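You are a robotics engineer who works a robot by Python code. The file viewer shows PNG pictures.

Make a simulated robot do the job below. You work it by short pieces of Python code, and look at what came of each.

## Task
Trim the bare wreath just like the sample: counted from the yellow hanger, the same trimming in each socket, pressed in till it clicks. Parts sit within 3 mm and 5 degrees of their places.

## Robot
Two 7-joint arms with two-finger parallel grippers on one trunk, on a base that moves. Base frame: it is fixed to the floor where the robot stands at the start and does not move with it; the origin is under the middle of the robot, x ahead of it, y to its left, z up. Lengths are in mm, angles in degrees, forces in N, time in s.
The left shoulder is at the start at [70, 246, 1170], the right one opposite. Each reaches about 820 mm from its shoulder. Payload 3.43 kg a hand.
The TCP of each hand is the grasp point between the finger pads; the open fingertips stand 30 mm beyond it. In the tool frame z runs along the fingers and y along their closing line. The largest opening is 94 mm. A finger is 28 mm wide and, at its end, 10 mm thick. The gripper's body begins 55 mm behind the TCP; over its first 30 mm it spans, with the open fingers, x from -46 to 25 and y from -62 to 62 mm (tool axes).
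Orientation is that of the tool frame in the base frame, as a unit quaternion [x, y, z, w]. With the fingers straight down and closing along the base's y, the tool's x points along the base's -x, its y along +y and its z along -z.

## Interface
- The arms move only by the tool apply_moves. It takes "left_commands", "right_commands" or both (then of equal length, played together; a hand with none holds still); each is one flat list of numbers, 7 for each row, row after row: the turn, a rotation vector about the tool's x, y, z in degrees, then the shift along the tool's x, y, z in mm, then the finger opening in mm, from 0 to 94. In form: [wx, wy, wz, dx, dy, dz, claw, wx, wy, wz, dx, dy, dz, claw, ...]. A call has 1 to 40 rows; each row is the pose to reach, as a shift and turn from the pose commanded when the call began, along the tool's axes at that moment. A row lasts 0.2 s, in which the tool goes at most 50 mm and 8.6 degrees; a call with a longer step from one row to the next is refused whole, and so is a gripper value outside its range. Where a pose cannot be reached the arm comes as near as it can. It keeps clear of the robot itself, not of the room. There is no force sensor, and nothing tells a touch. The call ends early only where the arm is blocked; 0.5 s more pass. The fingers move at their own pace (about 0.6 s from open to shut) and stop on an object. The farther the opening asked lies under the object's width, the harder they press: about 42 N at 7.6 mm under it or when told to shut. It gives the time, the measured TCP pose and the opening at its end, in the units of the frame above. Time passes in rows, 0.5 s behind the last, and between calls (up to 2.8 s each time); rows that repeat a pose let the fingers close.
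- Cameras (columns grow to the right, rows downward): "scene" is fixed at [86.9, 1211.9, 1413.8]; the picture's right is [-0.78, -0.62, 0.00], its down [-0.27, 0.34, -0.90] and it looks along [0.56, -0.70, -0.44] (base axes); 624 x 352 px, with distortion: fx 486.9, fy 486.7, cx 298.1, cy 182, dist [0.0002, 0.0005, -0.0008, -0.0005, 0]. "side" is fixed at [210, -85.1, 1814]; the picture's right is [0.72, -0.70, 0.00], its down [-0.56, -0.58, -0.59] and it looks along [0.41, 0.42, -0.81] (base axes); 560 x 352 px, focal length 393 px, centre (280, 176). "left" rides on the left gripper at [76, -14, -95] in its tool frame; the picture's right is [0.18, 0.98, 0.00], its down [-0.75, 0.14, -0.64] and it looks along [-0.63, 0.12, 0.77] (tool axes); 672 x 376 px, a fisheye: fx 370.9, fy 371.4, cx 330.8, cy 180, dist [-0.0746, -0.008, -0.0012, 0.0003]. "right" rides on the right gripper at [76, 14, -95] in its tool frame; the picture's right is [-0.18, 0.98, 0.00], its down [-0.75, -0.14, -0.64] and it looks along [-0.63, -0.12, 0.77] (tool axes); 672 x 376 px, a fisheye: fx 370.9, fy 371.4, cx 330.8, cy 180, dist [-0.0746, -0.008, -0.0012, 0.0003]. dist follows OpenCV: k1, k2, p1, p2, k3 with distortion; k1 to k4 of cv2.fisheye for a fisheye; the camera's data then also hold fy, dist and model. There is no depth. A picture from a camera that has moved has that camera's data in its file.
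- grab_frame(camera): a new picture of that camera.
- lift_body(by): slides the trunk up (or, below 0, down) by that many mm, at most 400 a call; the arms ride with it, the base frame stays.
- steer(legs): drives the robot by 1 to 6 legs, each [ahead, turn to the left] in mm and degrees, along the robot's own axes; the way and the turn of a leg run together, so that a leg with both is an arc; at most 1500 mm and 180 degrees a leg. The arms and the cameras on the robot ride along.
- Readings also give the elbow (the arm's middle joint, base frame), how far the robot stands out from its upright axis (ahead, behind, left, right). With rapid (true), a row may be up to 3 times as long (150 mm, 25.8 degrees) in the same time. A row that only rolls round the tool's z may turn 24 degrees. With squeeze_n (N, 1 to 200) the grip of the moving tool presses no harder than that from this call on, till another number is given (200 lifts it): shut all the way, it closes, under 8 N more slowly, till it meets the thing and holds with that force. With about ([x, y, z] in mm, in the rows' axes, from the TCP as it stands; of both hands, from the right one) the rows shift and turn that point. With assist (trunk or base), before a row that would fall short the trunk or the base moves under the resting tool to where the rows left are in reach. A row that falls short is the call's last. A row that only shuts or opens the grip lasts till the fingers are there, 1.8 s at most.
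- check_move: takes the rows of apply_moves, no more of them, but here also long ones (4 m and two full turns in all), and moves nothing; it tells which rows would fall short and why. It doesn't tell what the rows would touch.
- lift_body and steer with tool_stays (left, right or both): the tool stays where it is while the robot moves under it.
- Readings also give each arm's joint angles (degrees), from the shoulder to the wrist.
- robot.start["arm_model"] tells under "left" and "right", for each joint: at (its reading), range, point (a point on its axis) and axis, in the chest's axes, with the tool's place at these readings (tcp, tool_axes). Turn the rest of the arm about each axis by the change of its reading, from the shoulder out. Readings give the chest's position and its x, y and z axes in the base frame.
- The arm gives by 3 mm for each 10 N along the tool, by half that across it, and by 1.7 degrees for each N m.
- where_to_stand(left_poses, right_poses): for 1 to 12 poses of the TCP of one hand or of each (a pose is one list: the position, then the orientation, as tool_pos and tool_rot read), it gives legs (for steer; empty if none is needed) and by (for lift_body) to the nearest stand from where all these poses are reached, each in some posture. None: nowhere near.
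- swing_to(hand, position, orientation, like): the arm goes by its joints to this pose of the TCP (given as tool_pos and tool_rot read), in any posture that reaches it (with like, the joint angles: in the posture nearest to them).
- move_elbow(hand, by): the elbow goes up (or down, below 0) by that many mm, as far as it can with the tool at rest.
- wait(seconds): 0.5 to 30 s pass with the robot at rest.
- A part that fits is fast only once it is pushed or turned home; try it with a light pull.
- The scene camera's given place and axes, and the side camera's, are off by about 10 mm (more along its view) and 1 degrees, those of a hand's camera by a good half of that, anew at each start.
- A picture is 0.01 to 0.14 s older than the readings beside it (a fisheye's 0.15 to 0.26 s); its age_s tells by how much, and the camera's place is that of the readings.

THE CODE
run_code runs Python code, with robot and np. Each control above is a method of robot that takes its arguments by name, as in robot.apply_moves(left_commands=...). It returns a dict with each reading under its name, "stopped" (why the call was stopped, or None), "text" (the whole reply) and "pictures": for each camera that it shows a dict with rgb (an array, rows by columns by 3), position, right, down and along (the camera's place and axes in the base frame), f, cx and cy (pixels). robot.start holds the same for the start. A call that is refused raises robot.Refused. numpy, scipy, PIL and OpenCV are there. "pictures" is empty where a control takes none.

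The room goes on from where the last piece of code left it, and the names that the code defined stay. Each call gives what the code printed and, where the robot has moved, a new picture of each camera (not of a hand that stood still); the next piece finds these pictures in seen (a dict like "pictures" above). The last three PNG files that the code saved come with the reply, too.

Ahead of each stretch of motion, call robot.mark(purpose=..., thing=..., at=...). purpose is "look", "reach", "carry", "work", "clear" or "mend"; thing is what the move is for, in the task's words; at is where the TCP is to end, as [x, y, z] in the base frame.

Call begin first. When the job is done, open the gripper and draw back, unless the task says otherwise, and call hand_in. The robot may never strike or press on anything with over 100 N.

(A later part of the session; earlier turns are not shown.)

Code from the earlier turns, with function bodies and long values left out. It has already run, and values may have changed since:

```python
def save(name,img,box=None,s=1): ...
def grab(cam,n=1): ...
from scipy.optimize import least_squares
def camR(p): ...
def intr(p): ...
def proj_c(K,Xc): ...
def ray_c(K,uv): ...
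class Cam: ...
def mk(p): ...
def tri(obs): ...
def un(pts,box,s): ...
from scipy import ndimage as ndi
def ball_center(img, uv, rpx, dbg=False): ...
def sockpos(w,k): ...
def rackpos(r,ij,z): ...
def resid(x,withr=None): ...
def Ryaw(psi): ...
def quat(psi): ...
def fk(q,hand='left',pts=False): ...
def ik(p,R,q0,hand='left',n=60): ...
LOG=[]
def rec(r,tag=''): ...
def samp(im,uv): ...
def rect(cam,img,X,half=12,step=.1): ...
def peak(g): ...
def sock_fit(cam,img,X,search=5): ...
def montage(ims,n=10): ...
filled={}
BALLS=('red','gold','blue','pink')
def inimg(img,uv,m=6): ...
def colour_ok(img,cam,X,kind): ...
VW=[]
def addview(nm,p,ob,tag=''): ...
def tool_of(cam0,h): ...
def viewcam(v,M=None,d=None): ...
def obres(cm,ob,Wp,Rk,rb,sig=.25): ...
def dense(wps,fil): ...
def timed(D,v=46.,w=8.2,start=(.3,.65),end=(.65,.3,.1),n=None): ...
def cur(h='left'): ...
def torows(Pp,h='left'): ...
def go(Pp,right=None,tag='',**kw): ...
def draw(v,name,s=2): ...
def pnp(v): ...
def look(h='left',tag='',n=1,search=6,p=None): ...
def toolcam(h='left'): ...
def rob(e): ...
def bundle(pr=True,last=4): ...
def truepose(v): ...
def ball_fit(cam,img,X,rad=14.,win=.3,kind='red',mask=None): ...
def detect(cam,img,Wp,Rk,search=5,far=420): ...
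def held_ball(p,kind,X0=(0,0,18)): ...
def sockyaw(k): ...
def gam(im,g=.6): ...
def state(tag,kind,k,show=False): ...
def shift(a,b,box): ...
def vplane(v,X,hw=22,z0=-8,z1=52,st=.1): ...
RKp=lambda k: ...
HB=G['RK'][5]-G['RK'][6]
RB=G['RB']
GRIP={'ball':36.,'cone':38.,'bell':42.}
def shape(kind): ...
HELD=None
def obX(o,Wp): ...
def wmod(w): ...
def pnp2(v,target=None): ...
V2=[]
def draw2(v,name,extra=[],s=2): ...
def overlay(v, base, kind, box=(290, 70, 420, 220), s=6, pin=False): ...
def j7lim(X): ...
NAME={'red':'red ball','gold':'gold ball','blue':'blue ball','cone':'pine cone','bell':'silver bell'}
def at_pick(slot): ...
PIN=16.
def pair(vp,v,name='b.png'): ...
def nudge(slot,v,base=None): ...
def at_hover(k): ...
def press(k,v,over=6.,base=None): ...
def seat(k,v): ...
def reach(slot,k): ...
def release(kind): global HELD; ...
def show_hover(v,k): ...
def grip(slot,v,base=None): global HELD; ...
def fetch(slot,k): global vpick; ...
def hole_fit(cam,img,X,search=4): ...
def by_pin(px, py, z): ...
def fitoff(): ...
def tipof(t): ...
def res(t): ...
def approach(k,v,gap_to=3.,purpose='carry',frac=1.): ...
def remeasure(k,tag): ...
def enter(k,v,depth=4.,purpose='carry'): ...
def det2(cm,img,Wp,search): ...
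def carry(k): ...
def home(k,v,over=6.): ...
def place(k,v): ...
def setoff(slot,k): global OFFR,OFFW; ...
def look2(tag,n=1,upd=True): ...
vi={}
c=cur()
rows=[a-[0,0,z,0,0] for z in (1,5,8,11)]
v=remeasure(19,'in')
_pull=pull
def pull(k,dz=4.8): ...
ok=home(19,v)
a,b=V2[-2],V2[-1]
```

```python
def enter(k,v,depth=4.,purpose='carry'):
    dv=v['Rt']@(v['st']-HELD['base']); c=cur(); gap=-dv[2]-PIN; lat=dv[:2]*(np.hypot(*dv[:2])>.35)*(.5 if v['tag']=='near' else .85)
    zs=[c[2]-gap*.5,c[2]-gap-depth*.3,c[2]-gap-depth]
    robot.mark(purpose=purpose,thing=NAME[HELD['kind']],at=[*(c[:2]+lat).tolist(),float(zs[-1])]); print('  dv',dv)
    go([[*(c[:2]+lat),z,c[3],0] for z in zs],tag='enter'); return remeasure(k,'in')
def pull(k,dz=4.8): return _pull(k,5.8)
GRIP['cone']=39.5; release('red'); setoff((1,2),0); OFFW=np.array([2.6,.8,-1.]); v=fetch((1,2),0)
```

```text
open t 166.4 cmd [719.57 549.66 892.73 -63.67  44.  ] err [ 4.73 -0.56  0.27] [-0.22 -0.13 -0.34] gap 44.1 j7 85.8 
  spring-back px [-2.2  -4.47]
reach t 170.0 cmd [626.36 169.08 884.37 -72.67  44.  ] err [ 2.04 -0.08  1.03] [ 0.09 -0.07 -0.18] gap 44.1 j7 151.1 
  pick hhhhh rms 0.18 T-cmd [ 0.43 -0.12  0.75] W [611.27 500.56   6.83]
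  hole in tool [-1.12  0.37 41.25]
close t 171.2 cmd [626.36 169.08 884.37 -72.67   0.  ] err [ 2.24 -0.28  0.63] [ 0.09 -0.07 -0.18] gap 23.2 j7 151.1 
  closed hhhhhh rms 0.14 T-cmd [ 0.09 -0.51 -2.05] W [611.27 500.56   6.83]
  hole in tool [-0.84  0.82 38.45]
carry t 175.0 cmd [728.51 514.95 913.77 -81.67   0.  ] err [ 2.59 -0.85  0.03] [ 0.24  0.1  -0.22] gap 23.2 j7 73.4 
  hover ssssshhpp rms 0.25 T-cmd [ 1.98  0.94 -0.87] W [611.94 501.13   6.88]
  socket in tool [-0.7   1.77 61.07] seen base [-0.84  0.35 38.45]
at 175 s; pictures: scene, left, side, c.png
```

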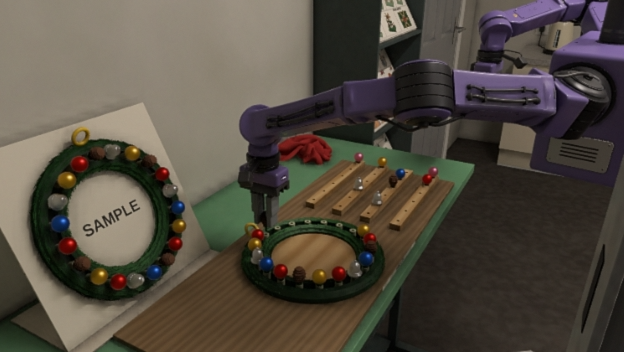

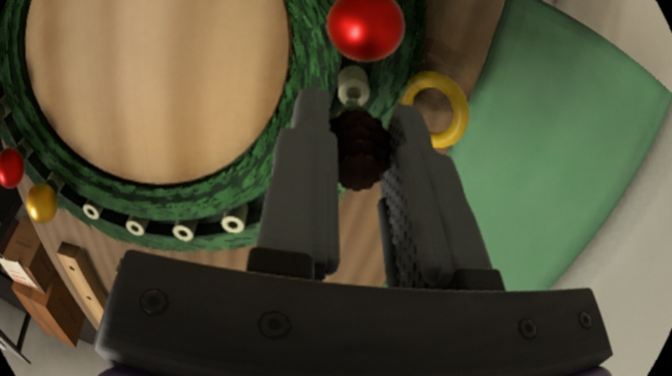

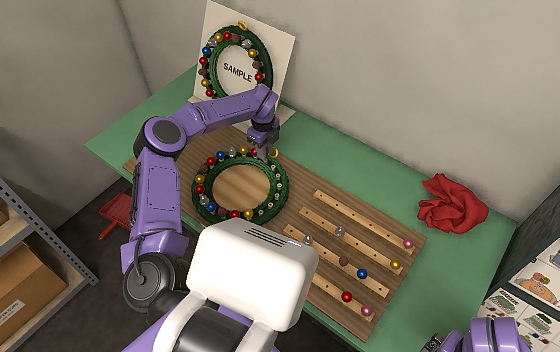

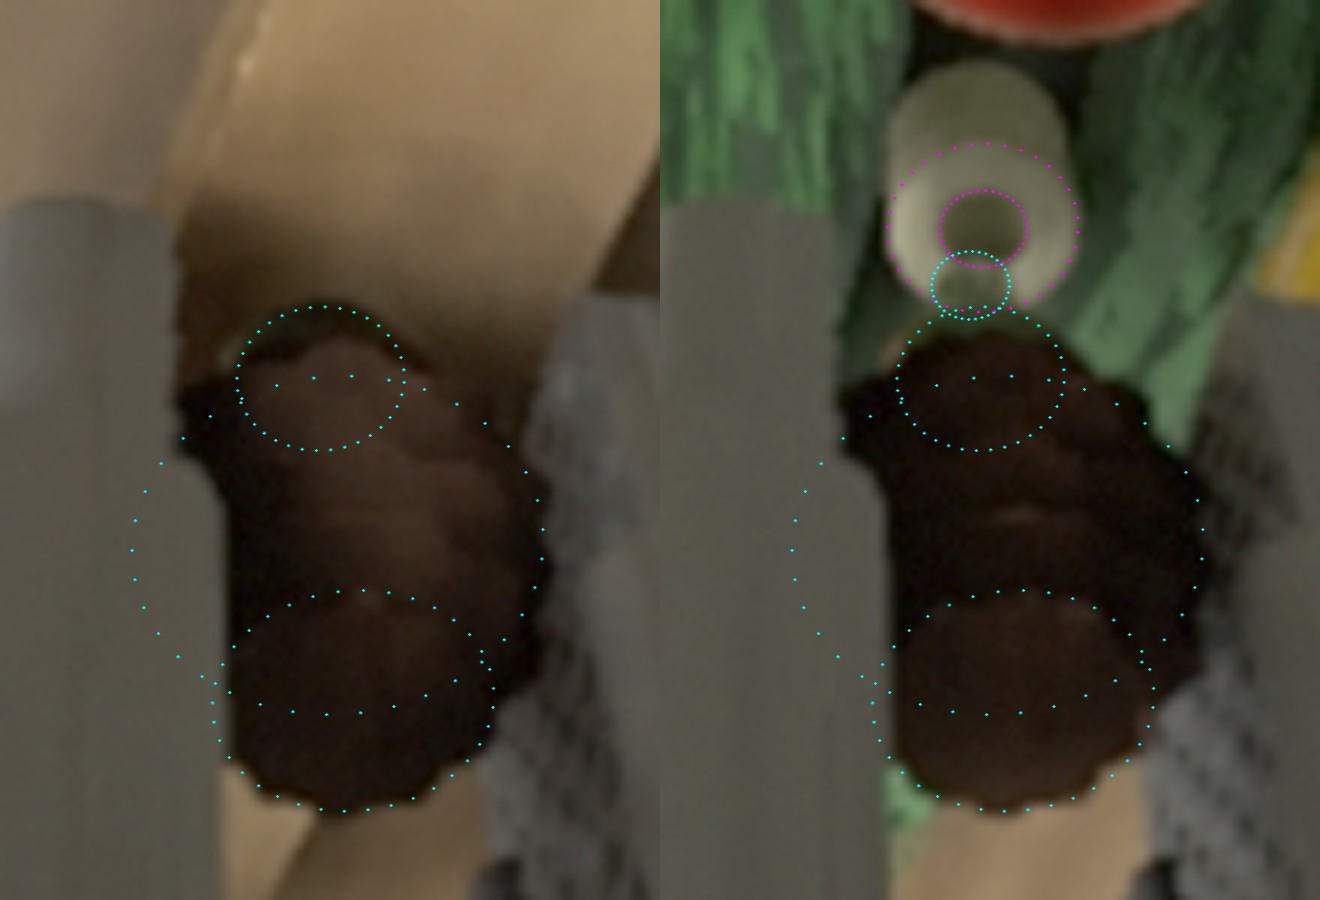

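```python
ok=place(0,v); print(ok)
if ok:
    OPEN=36.; release('cone'); OPEN=44.; setoff((2,2),1); OFFW=np.array([2.3,.8,-1.]); v=fetch((2,2),1); draw2(v,'a.png')
```

```text
dv [  1.35   0.41 -22.63]
near t 175.6 cmd [729.86 515.36 910.14 -81.67   0.  ] err [ 3.84 -1.16  1.36] [ 0.24  0.1  -0.22] gap 23.2 j7 73.3 
  near ssssshhpp rms 0.38 T-cmd [ 2.71  0.31 -0.74] W [612.28 501.19   6.85]
  socket-base [ 0.61 -0.21 19.13] gap 3.1 seen
  dv [ -0.35   0.64 -19.13]
enter t 176.6 cmd [729.68 515.68 902.01 -81.67   0.  ] err [ 2.82 -0.68 -0.31] [ 0.15  0.17 -0.22] gap 23.2 j7 73.5 
  in sssshhpp rms 0.22 T-cmd [ 2.39  1.05 -0.69] W [612.37 501.23   6.84]
  socket-base [-0.44  0.22 11.06] gap -4.9 not seen
press t 177.7 cmd [729.68 515.68 884.96 -81.67   0.  ] err [3.62 0.52 9.44] [ 0.32  0.02 -0.22] gap 23.2 j7 73.5 
  press sshhp rms 0.79 T-cmd [ 1.94 -0.41  6.03] W [611.85 499.93   6.67]
  socket-base in tool [-0.72  0.04  0.72]
pull t 178.7 cmd [729.68 515.68 896.36 -81.67   0.  ] err [ 2.62 -0.58 -2.56] [ 0.25 -0.06 -0.31] gap 23.2 j7 73.9 
  pull sshhpp rms 0.55 T-cmd [ 2.33 -0.16 -4.85] W [612.23 499.58   6.66]
  wreath shift by the socket [-0.64 -0.22] (about -3 px if loose) others [('s', 3, [0.1, 0.0]), ('s', 6, [0.5, -0.4]), ('h', (0, 0), [0.8, -0.7]), ('h', (0, 1), [-0.3, -1.1]), ('p', 19, [-0.8, -0.3])]
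  HOLDS
True
open t 179.5 cmd [729.68 515.68 896.36 -81.67  36.  ] err [ 2.52 -1.48 -1.06] [ 0.25 -0.06 -0.31] gap 36.1 j7 73.9 
  spring-back px [ 3.01 -4.71]
reach t 182.6 cmd [700.66 179.84 886.87 -90.67  44.  ] err [1.14 0.16 0.43] [-0.08 -0.08  0.02] gap 43.9 j7 119.7 
  pick hhhhhhh rms 0.37 T-cmd [ 1.1  -0.56  1.21] W [612.37 501.23   6.84]
  hole in tool [-0.33  0.53 44.21]
close t 184.1 cmd [700.66 179.84 886.87 -90.67   0.  ] err [ 2.44 -0.84  2.13] [-0.08 -0.24  0.02] gap 19.0 j7 119.7 
  closed hhhhhh rms 0.32 T-cmd [ 1.27 -0.67 -0.22] W [612.37 501.23   6.84]
  hole in tool [-0.22  0.28 42.78]
carry t 187.6 cmd [728.63 477.25 918.1  -99.67   0.  ] err [ 3.47 -1.85  1.  ] [-0.06  0.25 -0.15] gap 19.0 j7 62.1 
  hover ssspp rms 0.22 T-cmd [ 3.01 -0.27 -1.32] W [612.75 499.61   6.98]
  socket in tool [-0.26  0.35 64.97] NOT SEEN base [-0.22  0.35 42.78]
at 188 s; pictures: scene, left, side, b.png, c.png, a.png
```

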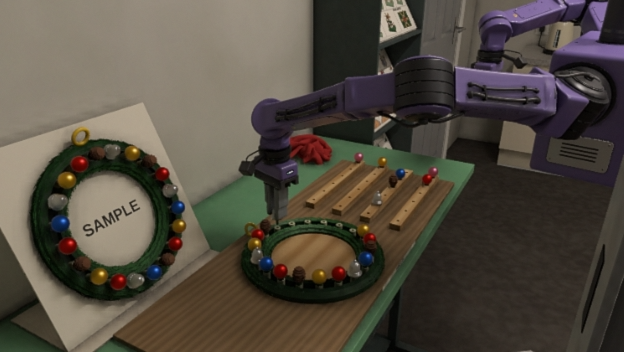

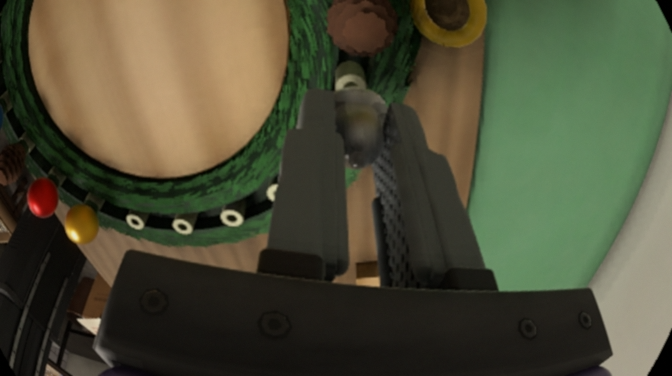

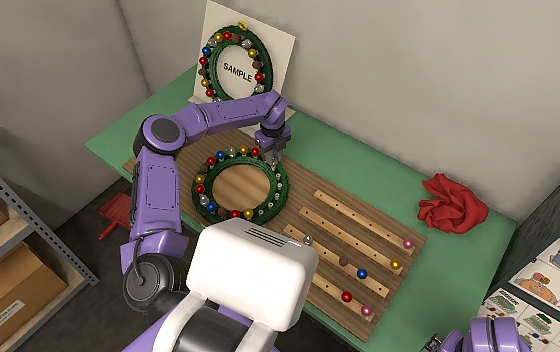

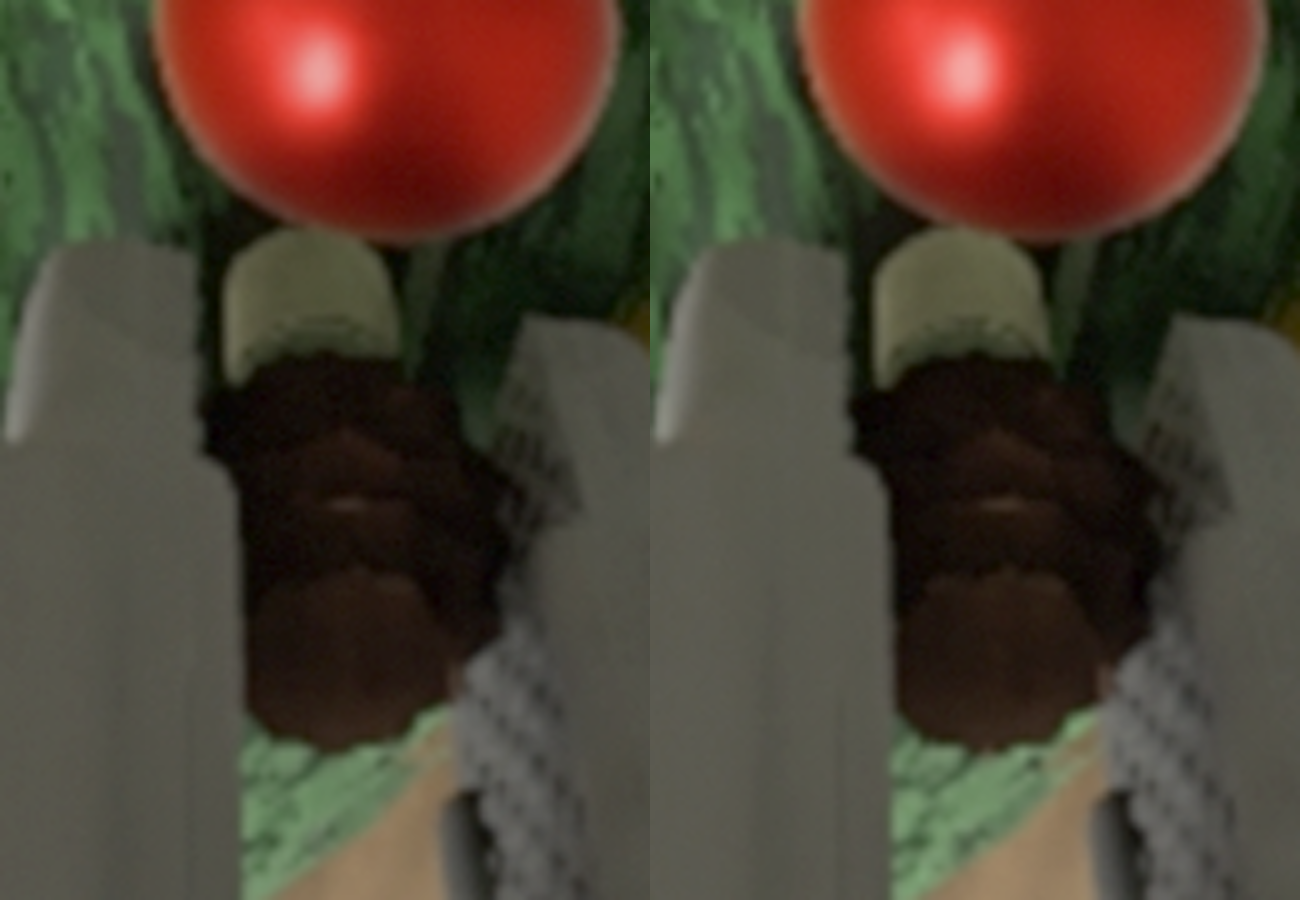

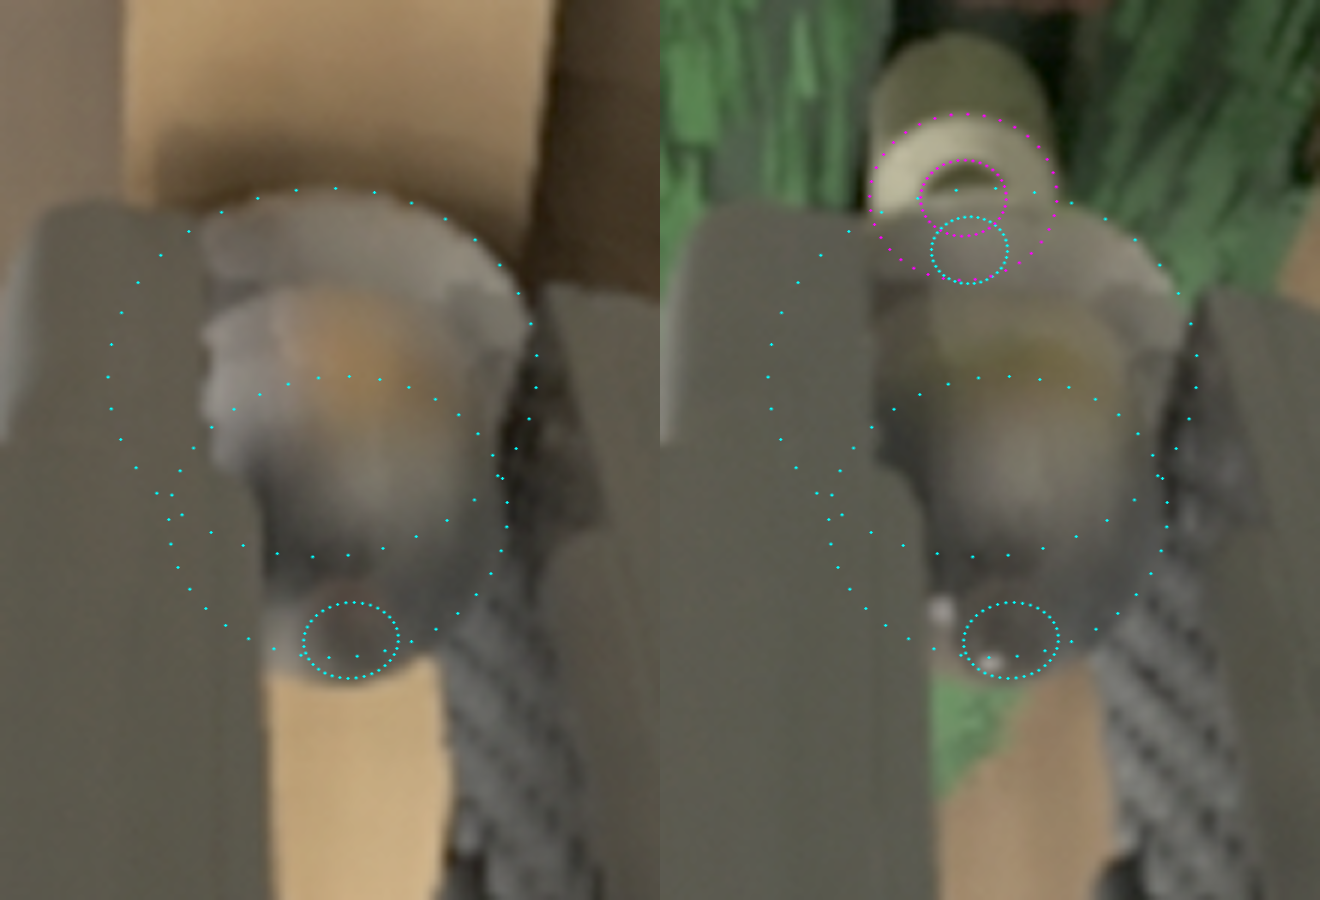

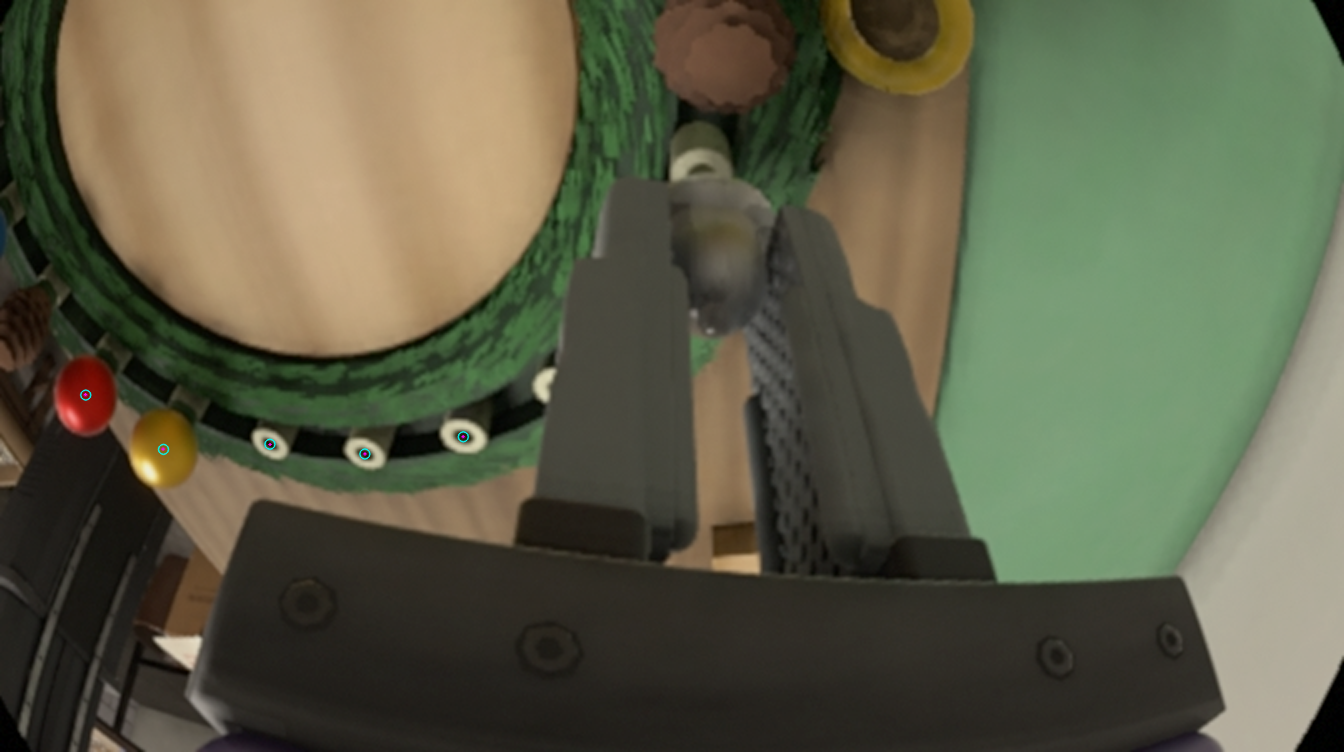

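```python
ok=place(1,v); print(ok)
if ok:
    release('bell'); setoff((1,1),5); OFFW=np.array([2.5,0.,-1.]); v=fetch((1,1),5); draw2(v,'a.png')
```

```text
dv [ -0.09  -0.11 -22.18]
enter t 188.6 cmd [728.63 477.25 906.92 -99.67   0.  ] err [ 2.97 -0.25  0.38] [-0.06  0.25 -0.15] gap 19.0 j7 62.6 
  in ssspp rms 0.14 T-cmd [ 3.19 -1.31 -0.86] W [612.94 498.93   6.93]
  socket-base [ 0.14 -0.07 11.45] gap -4.5 not seen
press t 189.7 cmd [728.63 477.25 889.46 -99.67   0.  ] err [ 3.57 -0.85  8.54] [ 0.07 -0.09 -0.15] gap 19.0 j7 62.7 
  press ssspp rms 0.32 T-cmd [ 2.68 -0.71  6.21] W [612.68 498.7    6.62]
  socket-base in tool [-1.41 -0.    1.07]
pull t 190.7 cmd [728.63 477.25 900.83 -99.67   0.  ] err [ 4.87 -0.95 -2.13] [-0.01 -0.16 -0.15] gap 19.0 j7 63.1 
  pull ssspp rms 0.38 T-cmd [ 2.54 -0.31 -4.71] W [612.74 498.74   6.44]
  wreath shift by the socket [-0.11 -0.04] (about -3 px if loose) others [('s', 4, [0.2, -0.2]), ('s', 5, [0.4, -0.3]), ('s', 6, [0.3, -0.5]), ('p', 7, [0.3, -0.4]), ('p', 8, [0.5, -0.6])]
  HOLDS
True
open t 191.2 cmd [728.63 477.25 900.83 -99.67  44.  ] err [ 3.27 -0.35 -0.33] [-0.03 -0.32 -0.15] gap 44.0 j7 63.0 
  spring-back px [ -7.5 -16. ]
reach t 194.3 cmd [ 618.13  224.53  886.87 -135.     44.  ] err [2.27 0.37 0.43] [-0.04  0.11  0.18] gap 44.0 j7 82.4 
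  pick hhhhhhbh rms 0.23 T-cmd [ 1.46 -0.26 -1.95] W [612.94 498.93   6.93]
  hole in tool [-0.25  0.18 41.05]
close t 195.5 cmd [ 618.13  224.53  886.87 -135.      0.  ] err [ 0.97 -0.23  1.13] [-0.21 -0.09 -0.08] gap 19.3 j7 82.4 
  closed hhhhhhbh rms 0.25 T-cmd [ 1.79 -0.62 -0.55] W [612.94 498.93   6.93]
  hole in tool [-0.3  -0.4  42.45]
carry t 198.7 cmd [ 625.31  379.04  917.77 -171.67    0.  ] err [ 3.69 -1.24 -1.37] [-0.01  0.11 -0.19] gap 18.8 j7 16.2 
  hover hhhbhhhhhhppp rms 0.22 T-cmd [ 2.77 -0.51 -2.61] W [613.45 501.58   6.61]
  socket in tool [-0.04 -2.52 63.35] NOT SEEN base [-0.3   0.35 42.45]
at 199 s; pictures: scene, left, side, b.png, c.png, a.png
```

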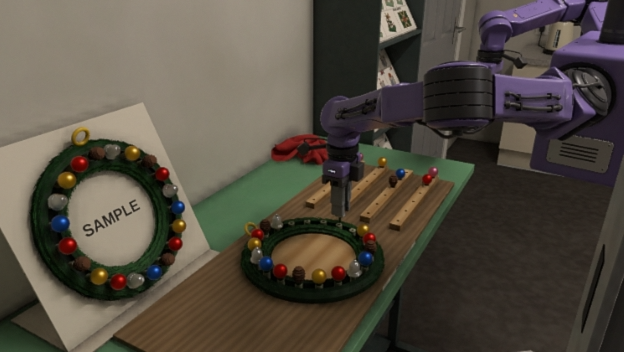

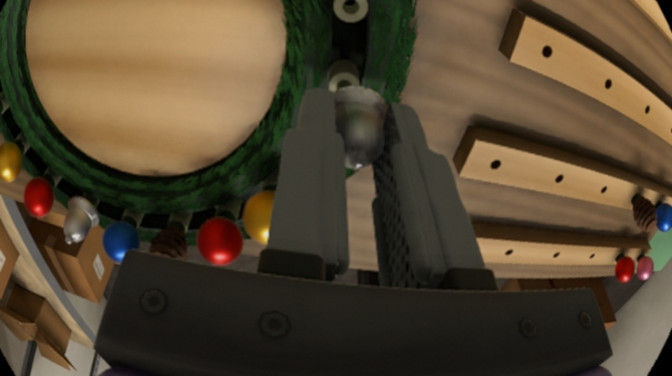

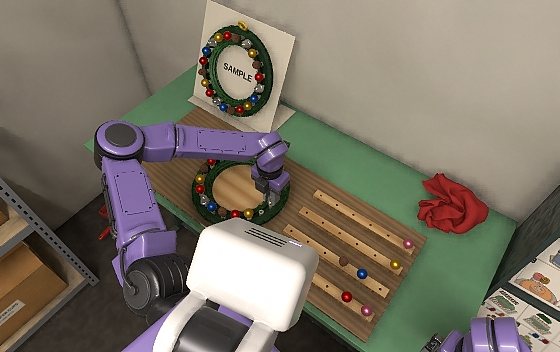

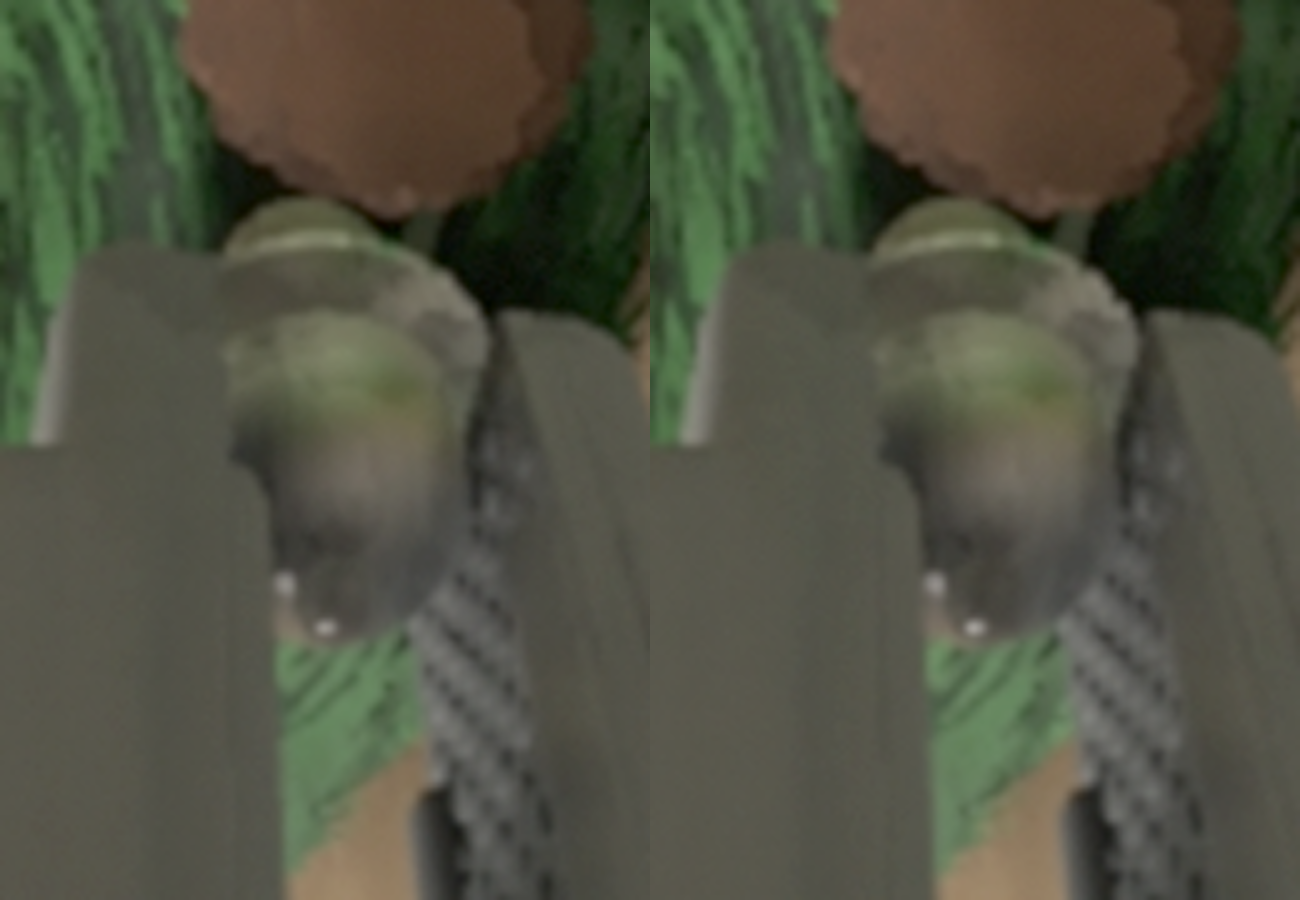

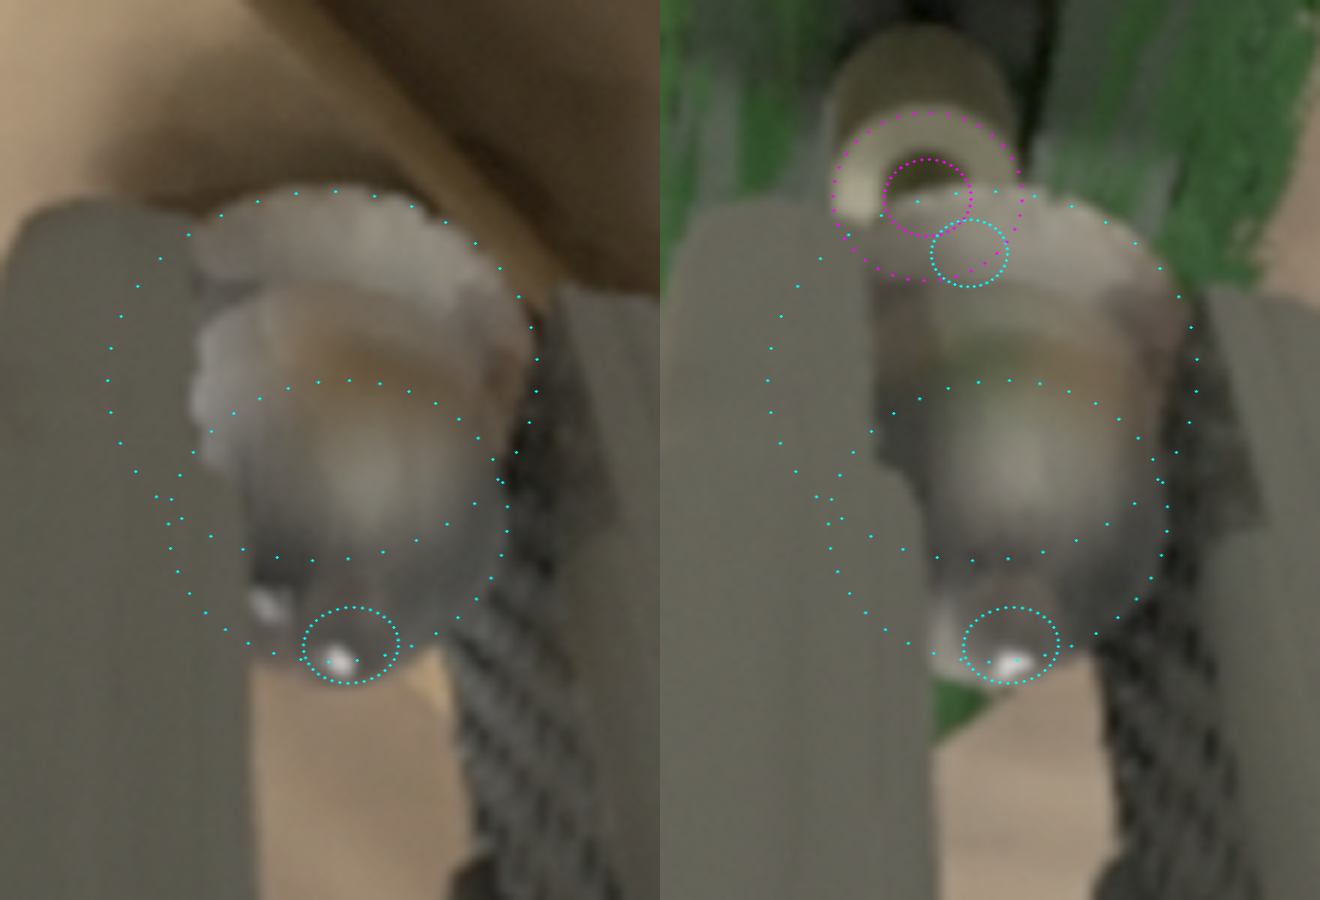

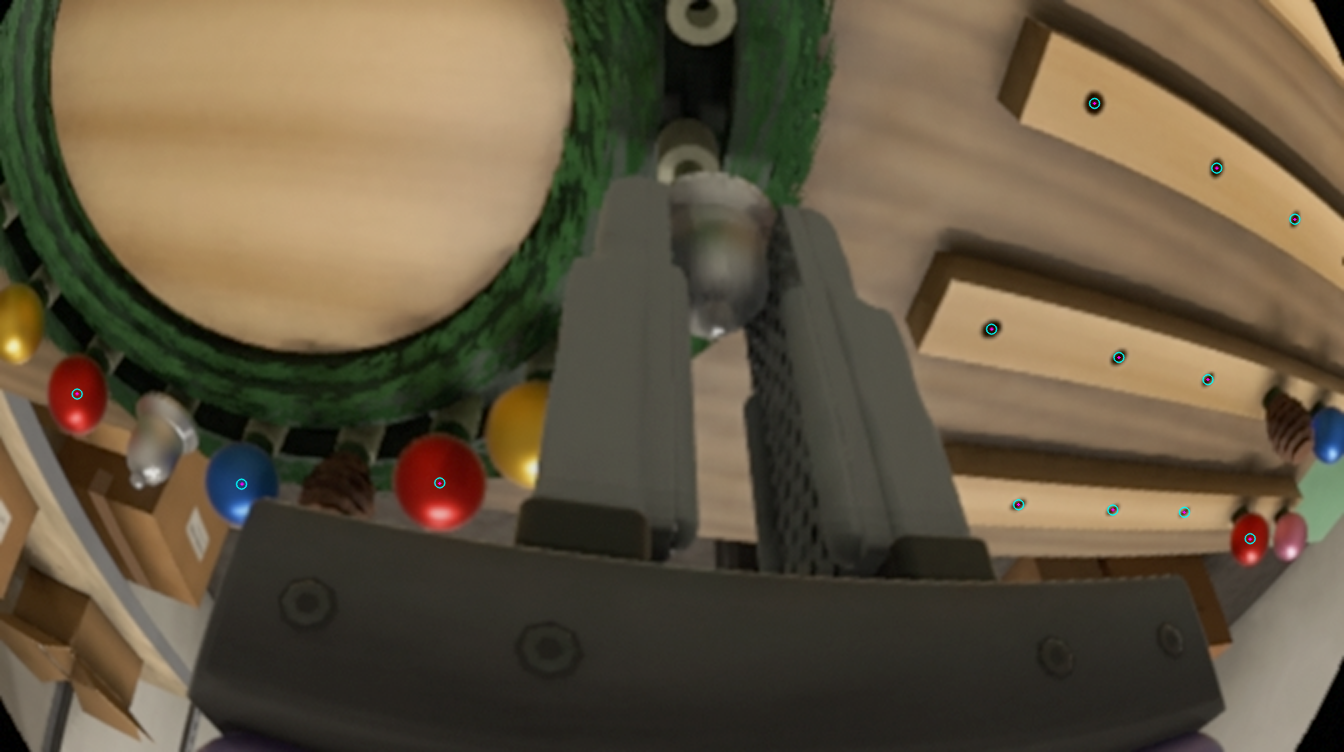

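```python
def arc_fit(cm,img,X,half):
    im=ndi.gaussian_filter(img.astype(float).mean(2),.4); X=np.array(X,float); d=cm.C-X; a0=np.arctan2(d[1],d[0]); pts=[]
    for it in range(3):
        E=[]
        for r0,r1,R0,sg,hf in [(1.9,4.6,3.22,1,half[0]),(5.6,8.6,7.12,-1,half[1])]:
            A=a0+np.radians(np.linspace(-hf,hf,25)); u=np.stack([np.cos(A),np.sin(A),0*A],1); rr=np.linspace(r0,r1,41)
            uv=cm.proj((X+rr[None,:,None]*u[:,None,:]).reshape(-1,3)).reshape(25,41,2); j,b=peak(ndi.gaussian_filter1d(sg*np.gradient(samp(im,uv),axis=1),3,axis=1))
            m=(uv[:,:,1].min(1)>1)&(b>.3*np.median(b)); E.append(np.c_[u[:,:2],np.interp(j,np.arange(41),rr)-R0][m])
        E=np.vstack(E); f=least_squares(lambda p:E[:,2]-E[:,:2]@p,[0,0],loss='cauchy',f_scale=.15); X[:2]+=f.x
    return cm.proj(X)[0],np.mean(abs(f.fun)<.3)
def add_arcs(v,k,others=()):
    for kk,half in [(k,(35,70))]+[(o,(175,175)) for o in others]:
        if any(o[0]=='s' and o[1]==kk for o in v['ob']): continue
        cm=viewcam(v); X=sockpos(v['W'],kk); uv,q=arc_fit(cm,v['img'],X,half); print('  arc',kk,uv-cm.proj(X)[0],round(q,2))
        if q>.6: v['ob'].append(('s',kk,uv))
    pnp2(v); v['W']=wmod(v['w']); v['T'],v['Rt']=truepose(v); v['st']=v['Rt'].T@(sockpos(v['W'],k)-v['T']); v['e']=v['st']-HELD['base']; print('  with arcs',v['st'],v['e'],'rms %.2f'%v['rms'])
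v['w']=np.zeros(3); add_arcs(v,5,[4]); WN=v['W'].copy(); show_hover(v,5)
def survey(n=6):
    pc,pd=grab('scene',n),grab('side',n); cs,cd=viewcam(VW[0]),viewcam(VW[1]); out={}
    for k,kind in sorted(filled.items()):
        if kind not in BALLS: continue
        X=sockpos(WN,k)+[0,0,HB]; o=[]
        for cm,p in ((cs,pc),(cd,pd)):
            uv,al,q=ball_fit(cm,p['rgb'],X,RB,.4,kind); Xn=cm.C+cm.ray(uv)[0]*np.linalg.norm(X-cm.C)
            if q>.55 and colour_ok(p['rgb'],cm,Xn,kind)>.7: o.append((cm,uv))
        if len(o)==2: P_=tri(o)[0]; out[k]=P_; print(k,kind,P_-X)
    return pc,pd,out
_=survey()
```

```text
arc 5 [-0.06 -1.48] 0.9
  arc 4 [-0.73 -1.36] 1.0
  with arcs [ 0.59 -2.78 63.34] [ 0.9  -3.13 20.89] rms 0.27
8 red [0.3  0.26 0.6 ]
12 red [ 0.14 -0.25  0.08]
13 gold [ 0.19 -0.77  0.85]
at 199 s; pictures: c.png
```

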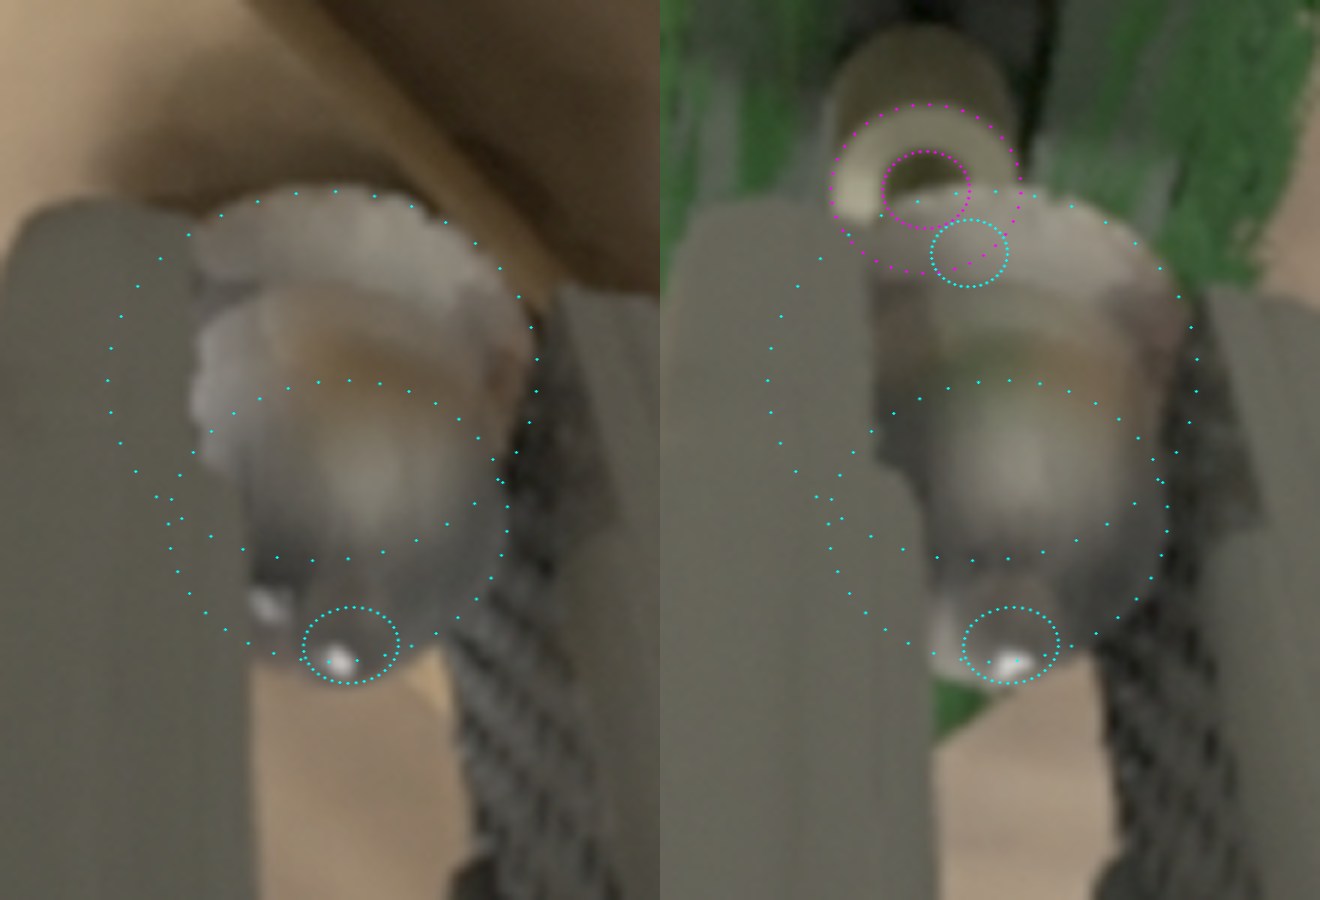

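```python
HELD['base']=np.array([-.1,.35,42.45])
v=approach(5,v,3.); v['w']=np.zeros(3); add_arcs(v,5,[4]); WN=v['W'].copy(); show_hover(v,5)
```

```text
dv [  0.17   3.26 -20.88]
near t 199.5 cmd [ 625.47  382.3   915.89 -171.67    0.  ] err [ 3.13 -1.8  -0.79] [-0.01  0.11 -0.19] gap 18.8 j7 15.7 
  near hhhbhhhhhhpp rms 0.17 T-cmd [ 1.82 -0.73 -1.98] W [613.3  501.85   6.76]
  socket-base [ 0.63 -0.06 19.64] gap 3.6 not seen
  arc 5 [ 0.34 -0.9 ] 0.94
  arc 4 [ 0.02 -0.89] 1.0
  with arcs [ 0.98  0.29 62.04] [ 1.08 -0.06 19.59] rms 0.20
at 199 s; pictures: scene, left, side, c.png
```

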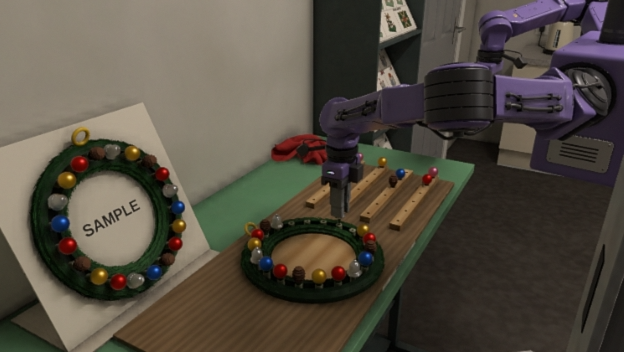

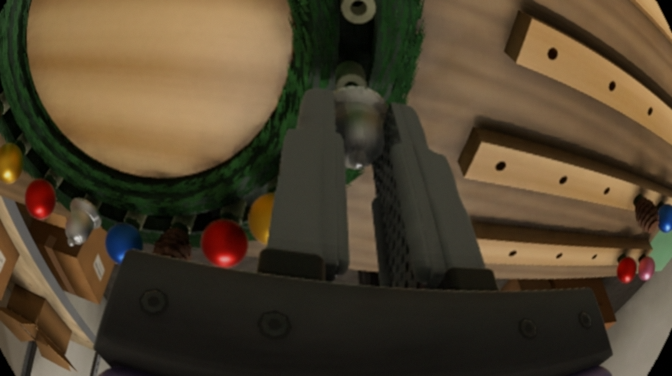

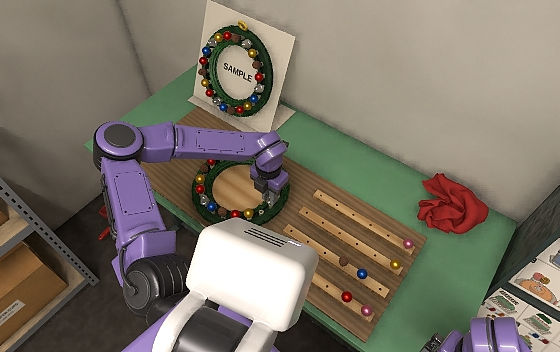

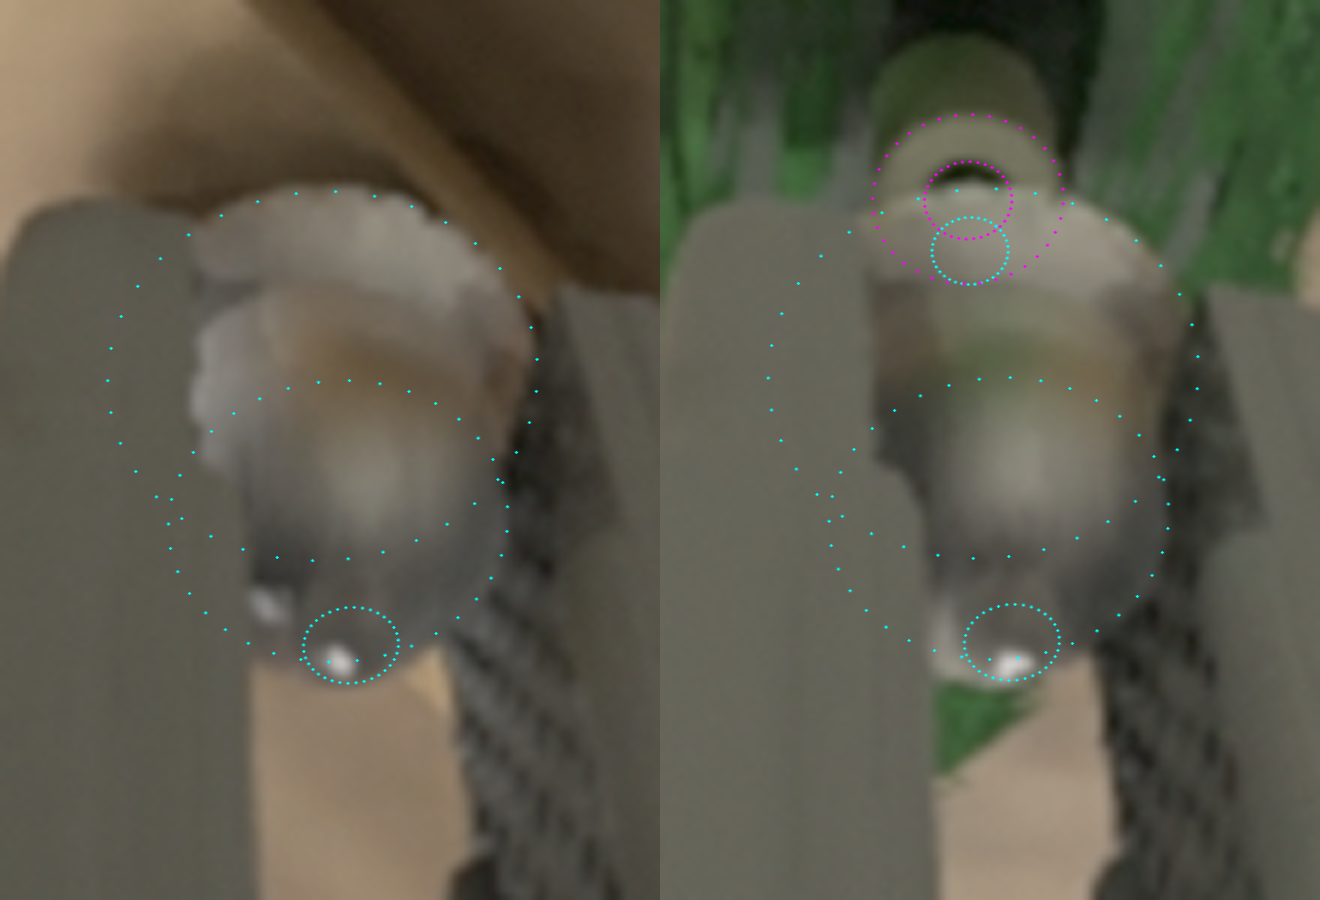

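```python
v=enter(5,v,5.); e=v['e']; show_hover(v,5); ok=False
if np.hypot(*e[:2])<1.5 and e[2]-PIN<-3.4: ok=home(5,v)
print(ok)
if ok:
    release('bell'); setoff((1,4),6); OFFW=np.array([2.2,-.4,-1.5]); v=fetch((1,4),6)
```

```text
dv [  0.97   0.26 -19.59]
enter t 200.4 cmd [ 625.96  382.43  907.3  -171.67    0.  ] err [ 3.54 -1.23  1.  ] [ 0.22  0.13 -0.07] gap 18.8 j7 16.3 
  in shhhbhhhhhhpp rms 0.26 T-cmd [ 2.2  -0.53 -0.7 ] W [613.41 501.73   6.86]
  socket-base [ 0.01  0.28 12.33] gap -3.7 not seen
press t 201.5 cmd [ 625.96  382.43  888.96 -171.67    0.  ] err [ 3.74 -0.13  9.14] [ 0.25 -0.21 -0.07] gap 18.8 j7 17.2 
  press shhhbhhhhhp rms 0.27 T-cmd [ 2.31 -0.49  6.03] W [613.33 501.96   6.89]
  socket-base in tool [-0.33 -0.07  0.73]
pull t 202.4 cmd [ 625.96  382.43  900.36 -171.67    0.  ] err [ 2.34 -0.83 -1.36] [-0.24  0.1  -0.07] gap 18.8 j7 16.8 
  pull shhhbhhhhhp rms 0.25 T-cmd [ 2.57 -0.24 -5.23] W [613.66 502.06   6.79]
  wreath shift by the socket [0.09 0.1 ] (about -3 px if loose) others [('s', 4, [0.2, 0.2]), ('h', (0, 1), [-0.0, -0.8]), ('h', (0, 2), [0.0, -0.7]), ('h', (0, 3), [-0.1, -0.8]), ('b', (0, 4), [-0.1, -0.6])]
  HOLDS
True
open t 202.9 cmd [ 625.96  382.43  900.36 -171.67   44.  ] err [ 1.94 -1.13  1.24] [-0.24  0.1  -0.07] gap 44.2 j7 16.6 
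  spring-back px [ 0.14 -1.2 ]
reach t 206.2 cmd [ 642.96   57.94  880.87 -135.     44.  ] err [ 1.64 -1.54 -0.77] [-0.24  0.27  0.03] gap 44.2 j7 96.0 
  pick hhb rms 0.24 T-cmd [ 1.37 -2.5  -1.55] W [613.41 501.73   6.86]
  hole in tool [ 0.3  -0.95 35.45]
  by ball [ 0.28 -1.36 35.45] size [ 0.68 -1.49 34.85] 0.58
close t 207.3 cmd [ 641.75   59.15  880.87 -135.      0.  ] err [ 1.55 -0.65 -0.77] [ 0.04 -0.11 -0.08] gap 26.2 j7 96.5 
  closed hhb rms 0.34 T-cmd [ 1.  -2.2 -2.8] W [613.41 501.73   6.86]
  hole in tool [ 0.15  1.16 34.2 ]
carry t 211.0 cmd [ 587.71  383.63  910.01 -189.67    0.  ] err [ 1.59 -0.83 -0.61] [0.13 0.22 0.15] gap 26.2 j7 -1.4 
  hover shhhhhpp rms 0.17 T-cmd [ 1.77 -0.56 -2.14] W [613.27 502.02   6.73]
  held [ 0.15  0.35 34.2 ] by ball [-0.17  0.33 34.2 ] size [ 1.9  -0.36 31.14] 0.44
  socket in tool [ 0.4   0.03 56.06] seen base [ 0.15  0.35 34.2 ]
at 211 s; pictures: scene, left, side, b.png, c.png
```

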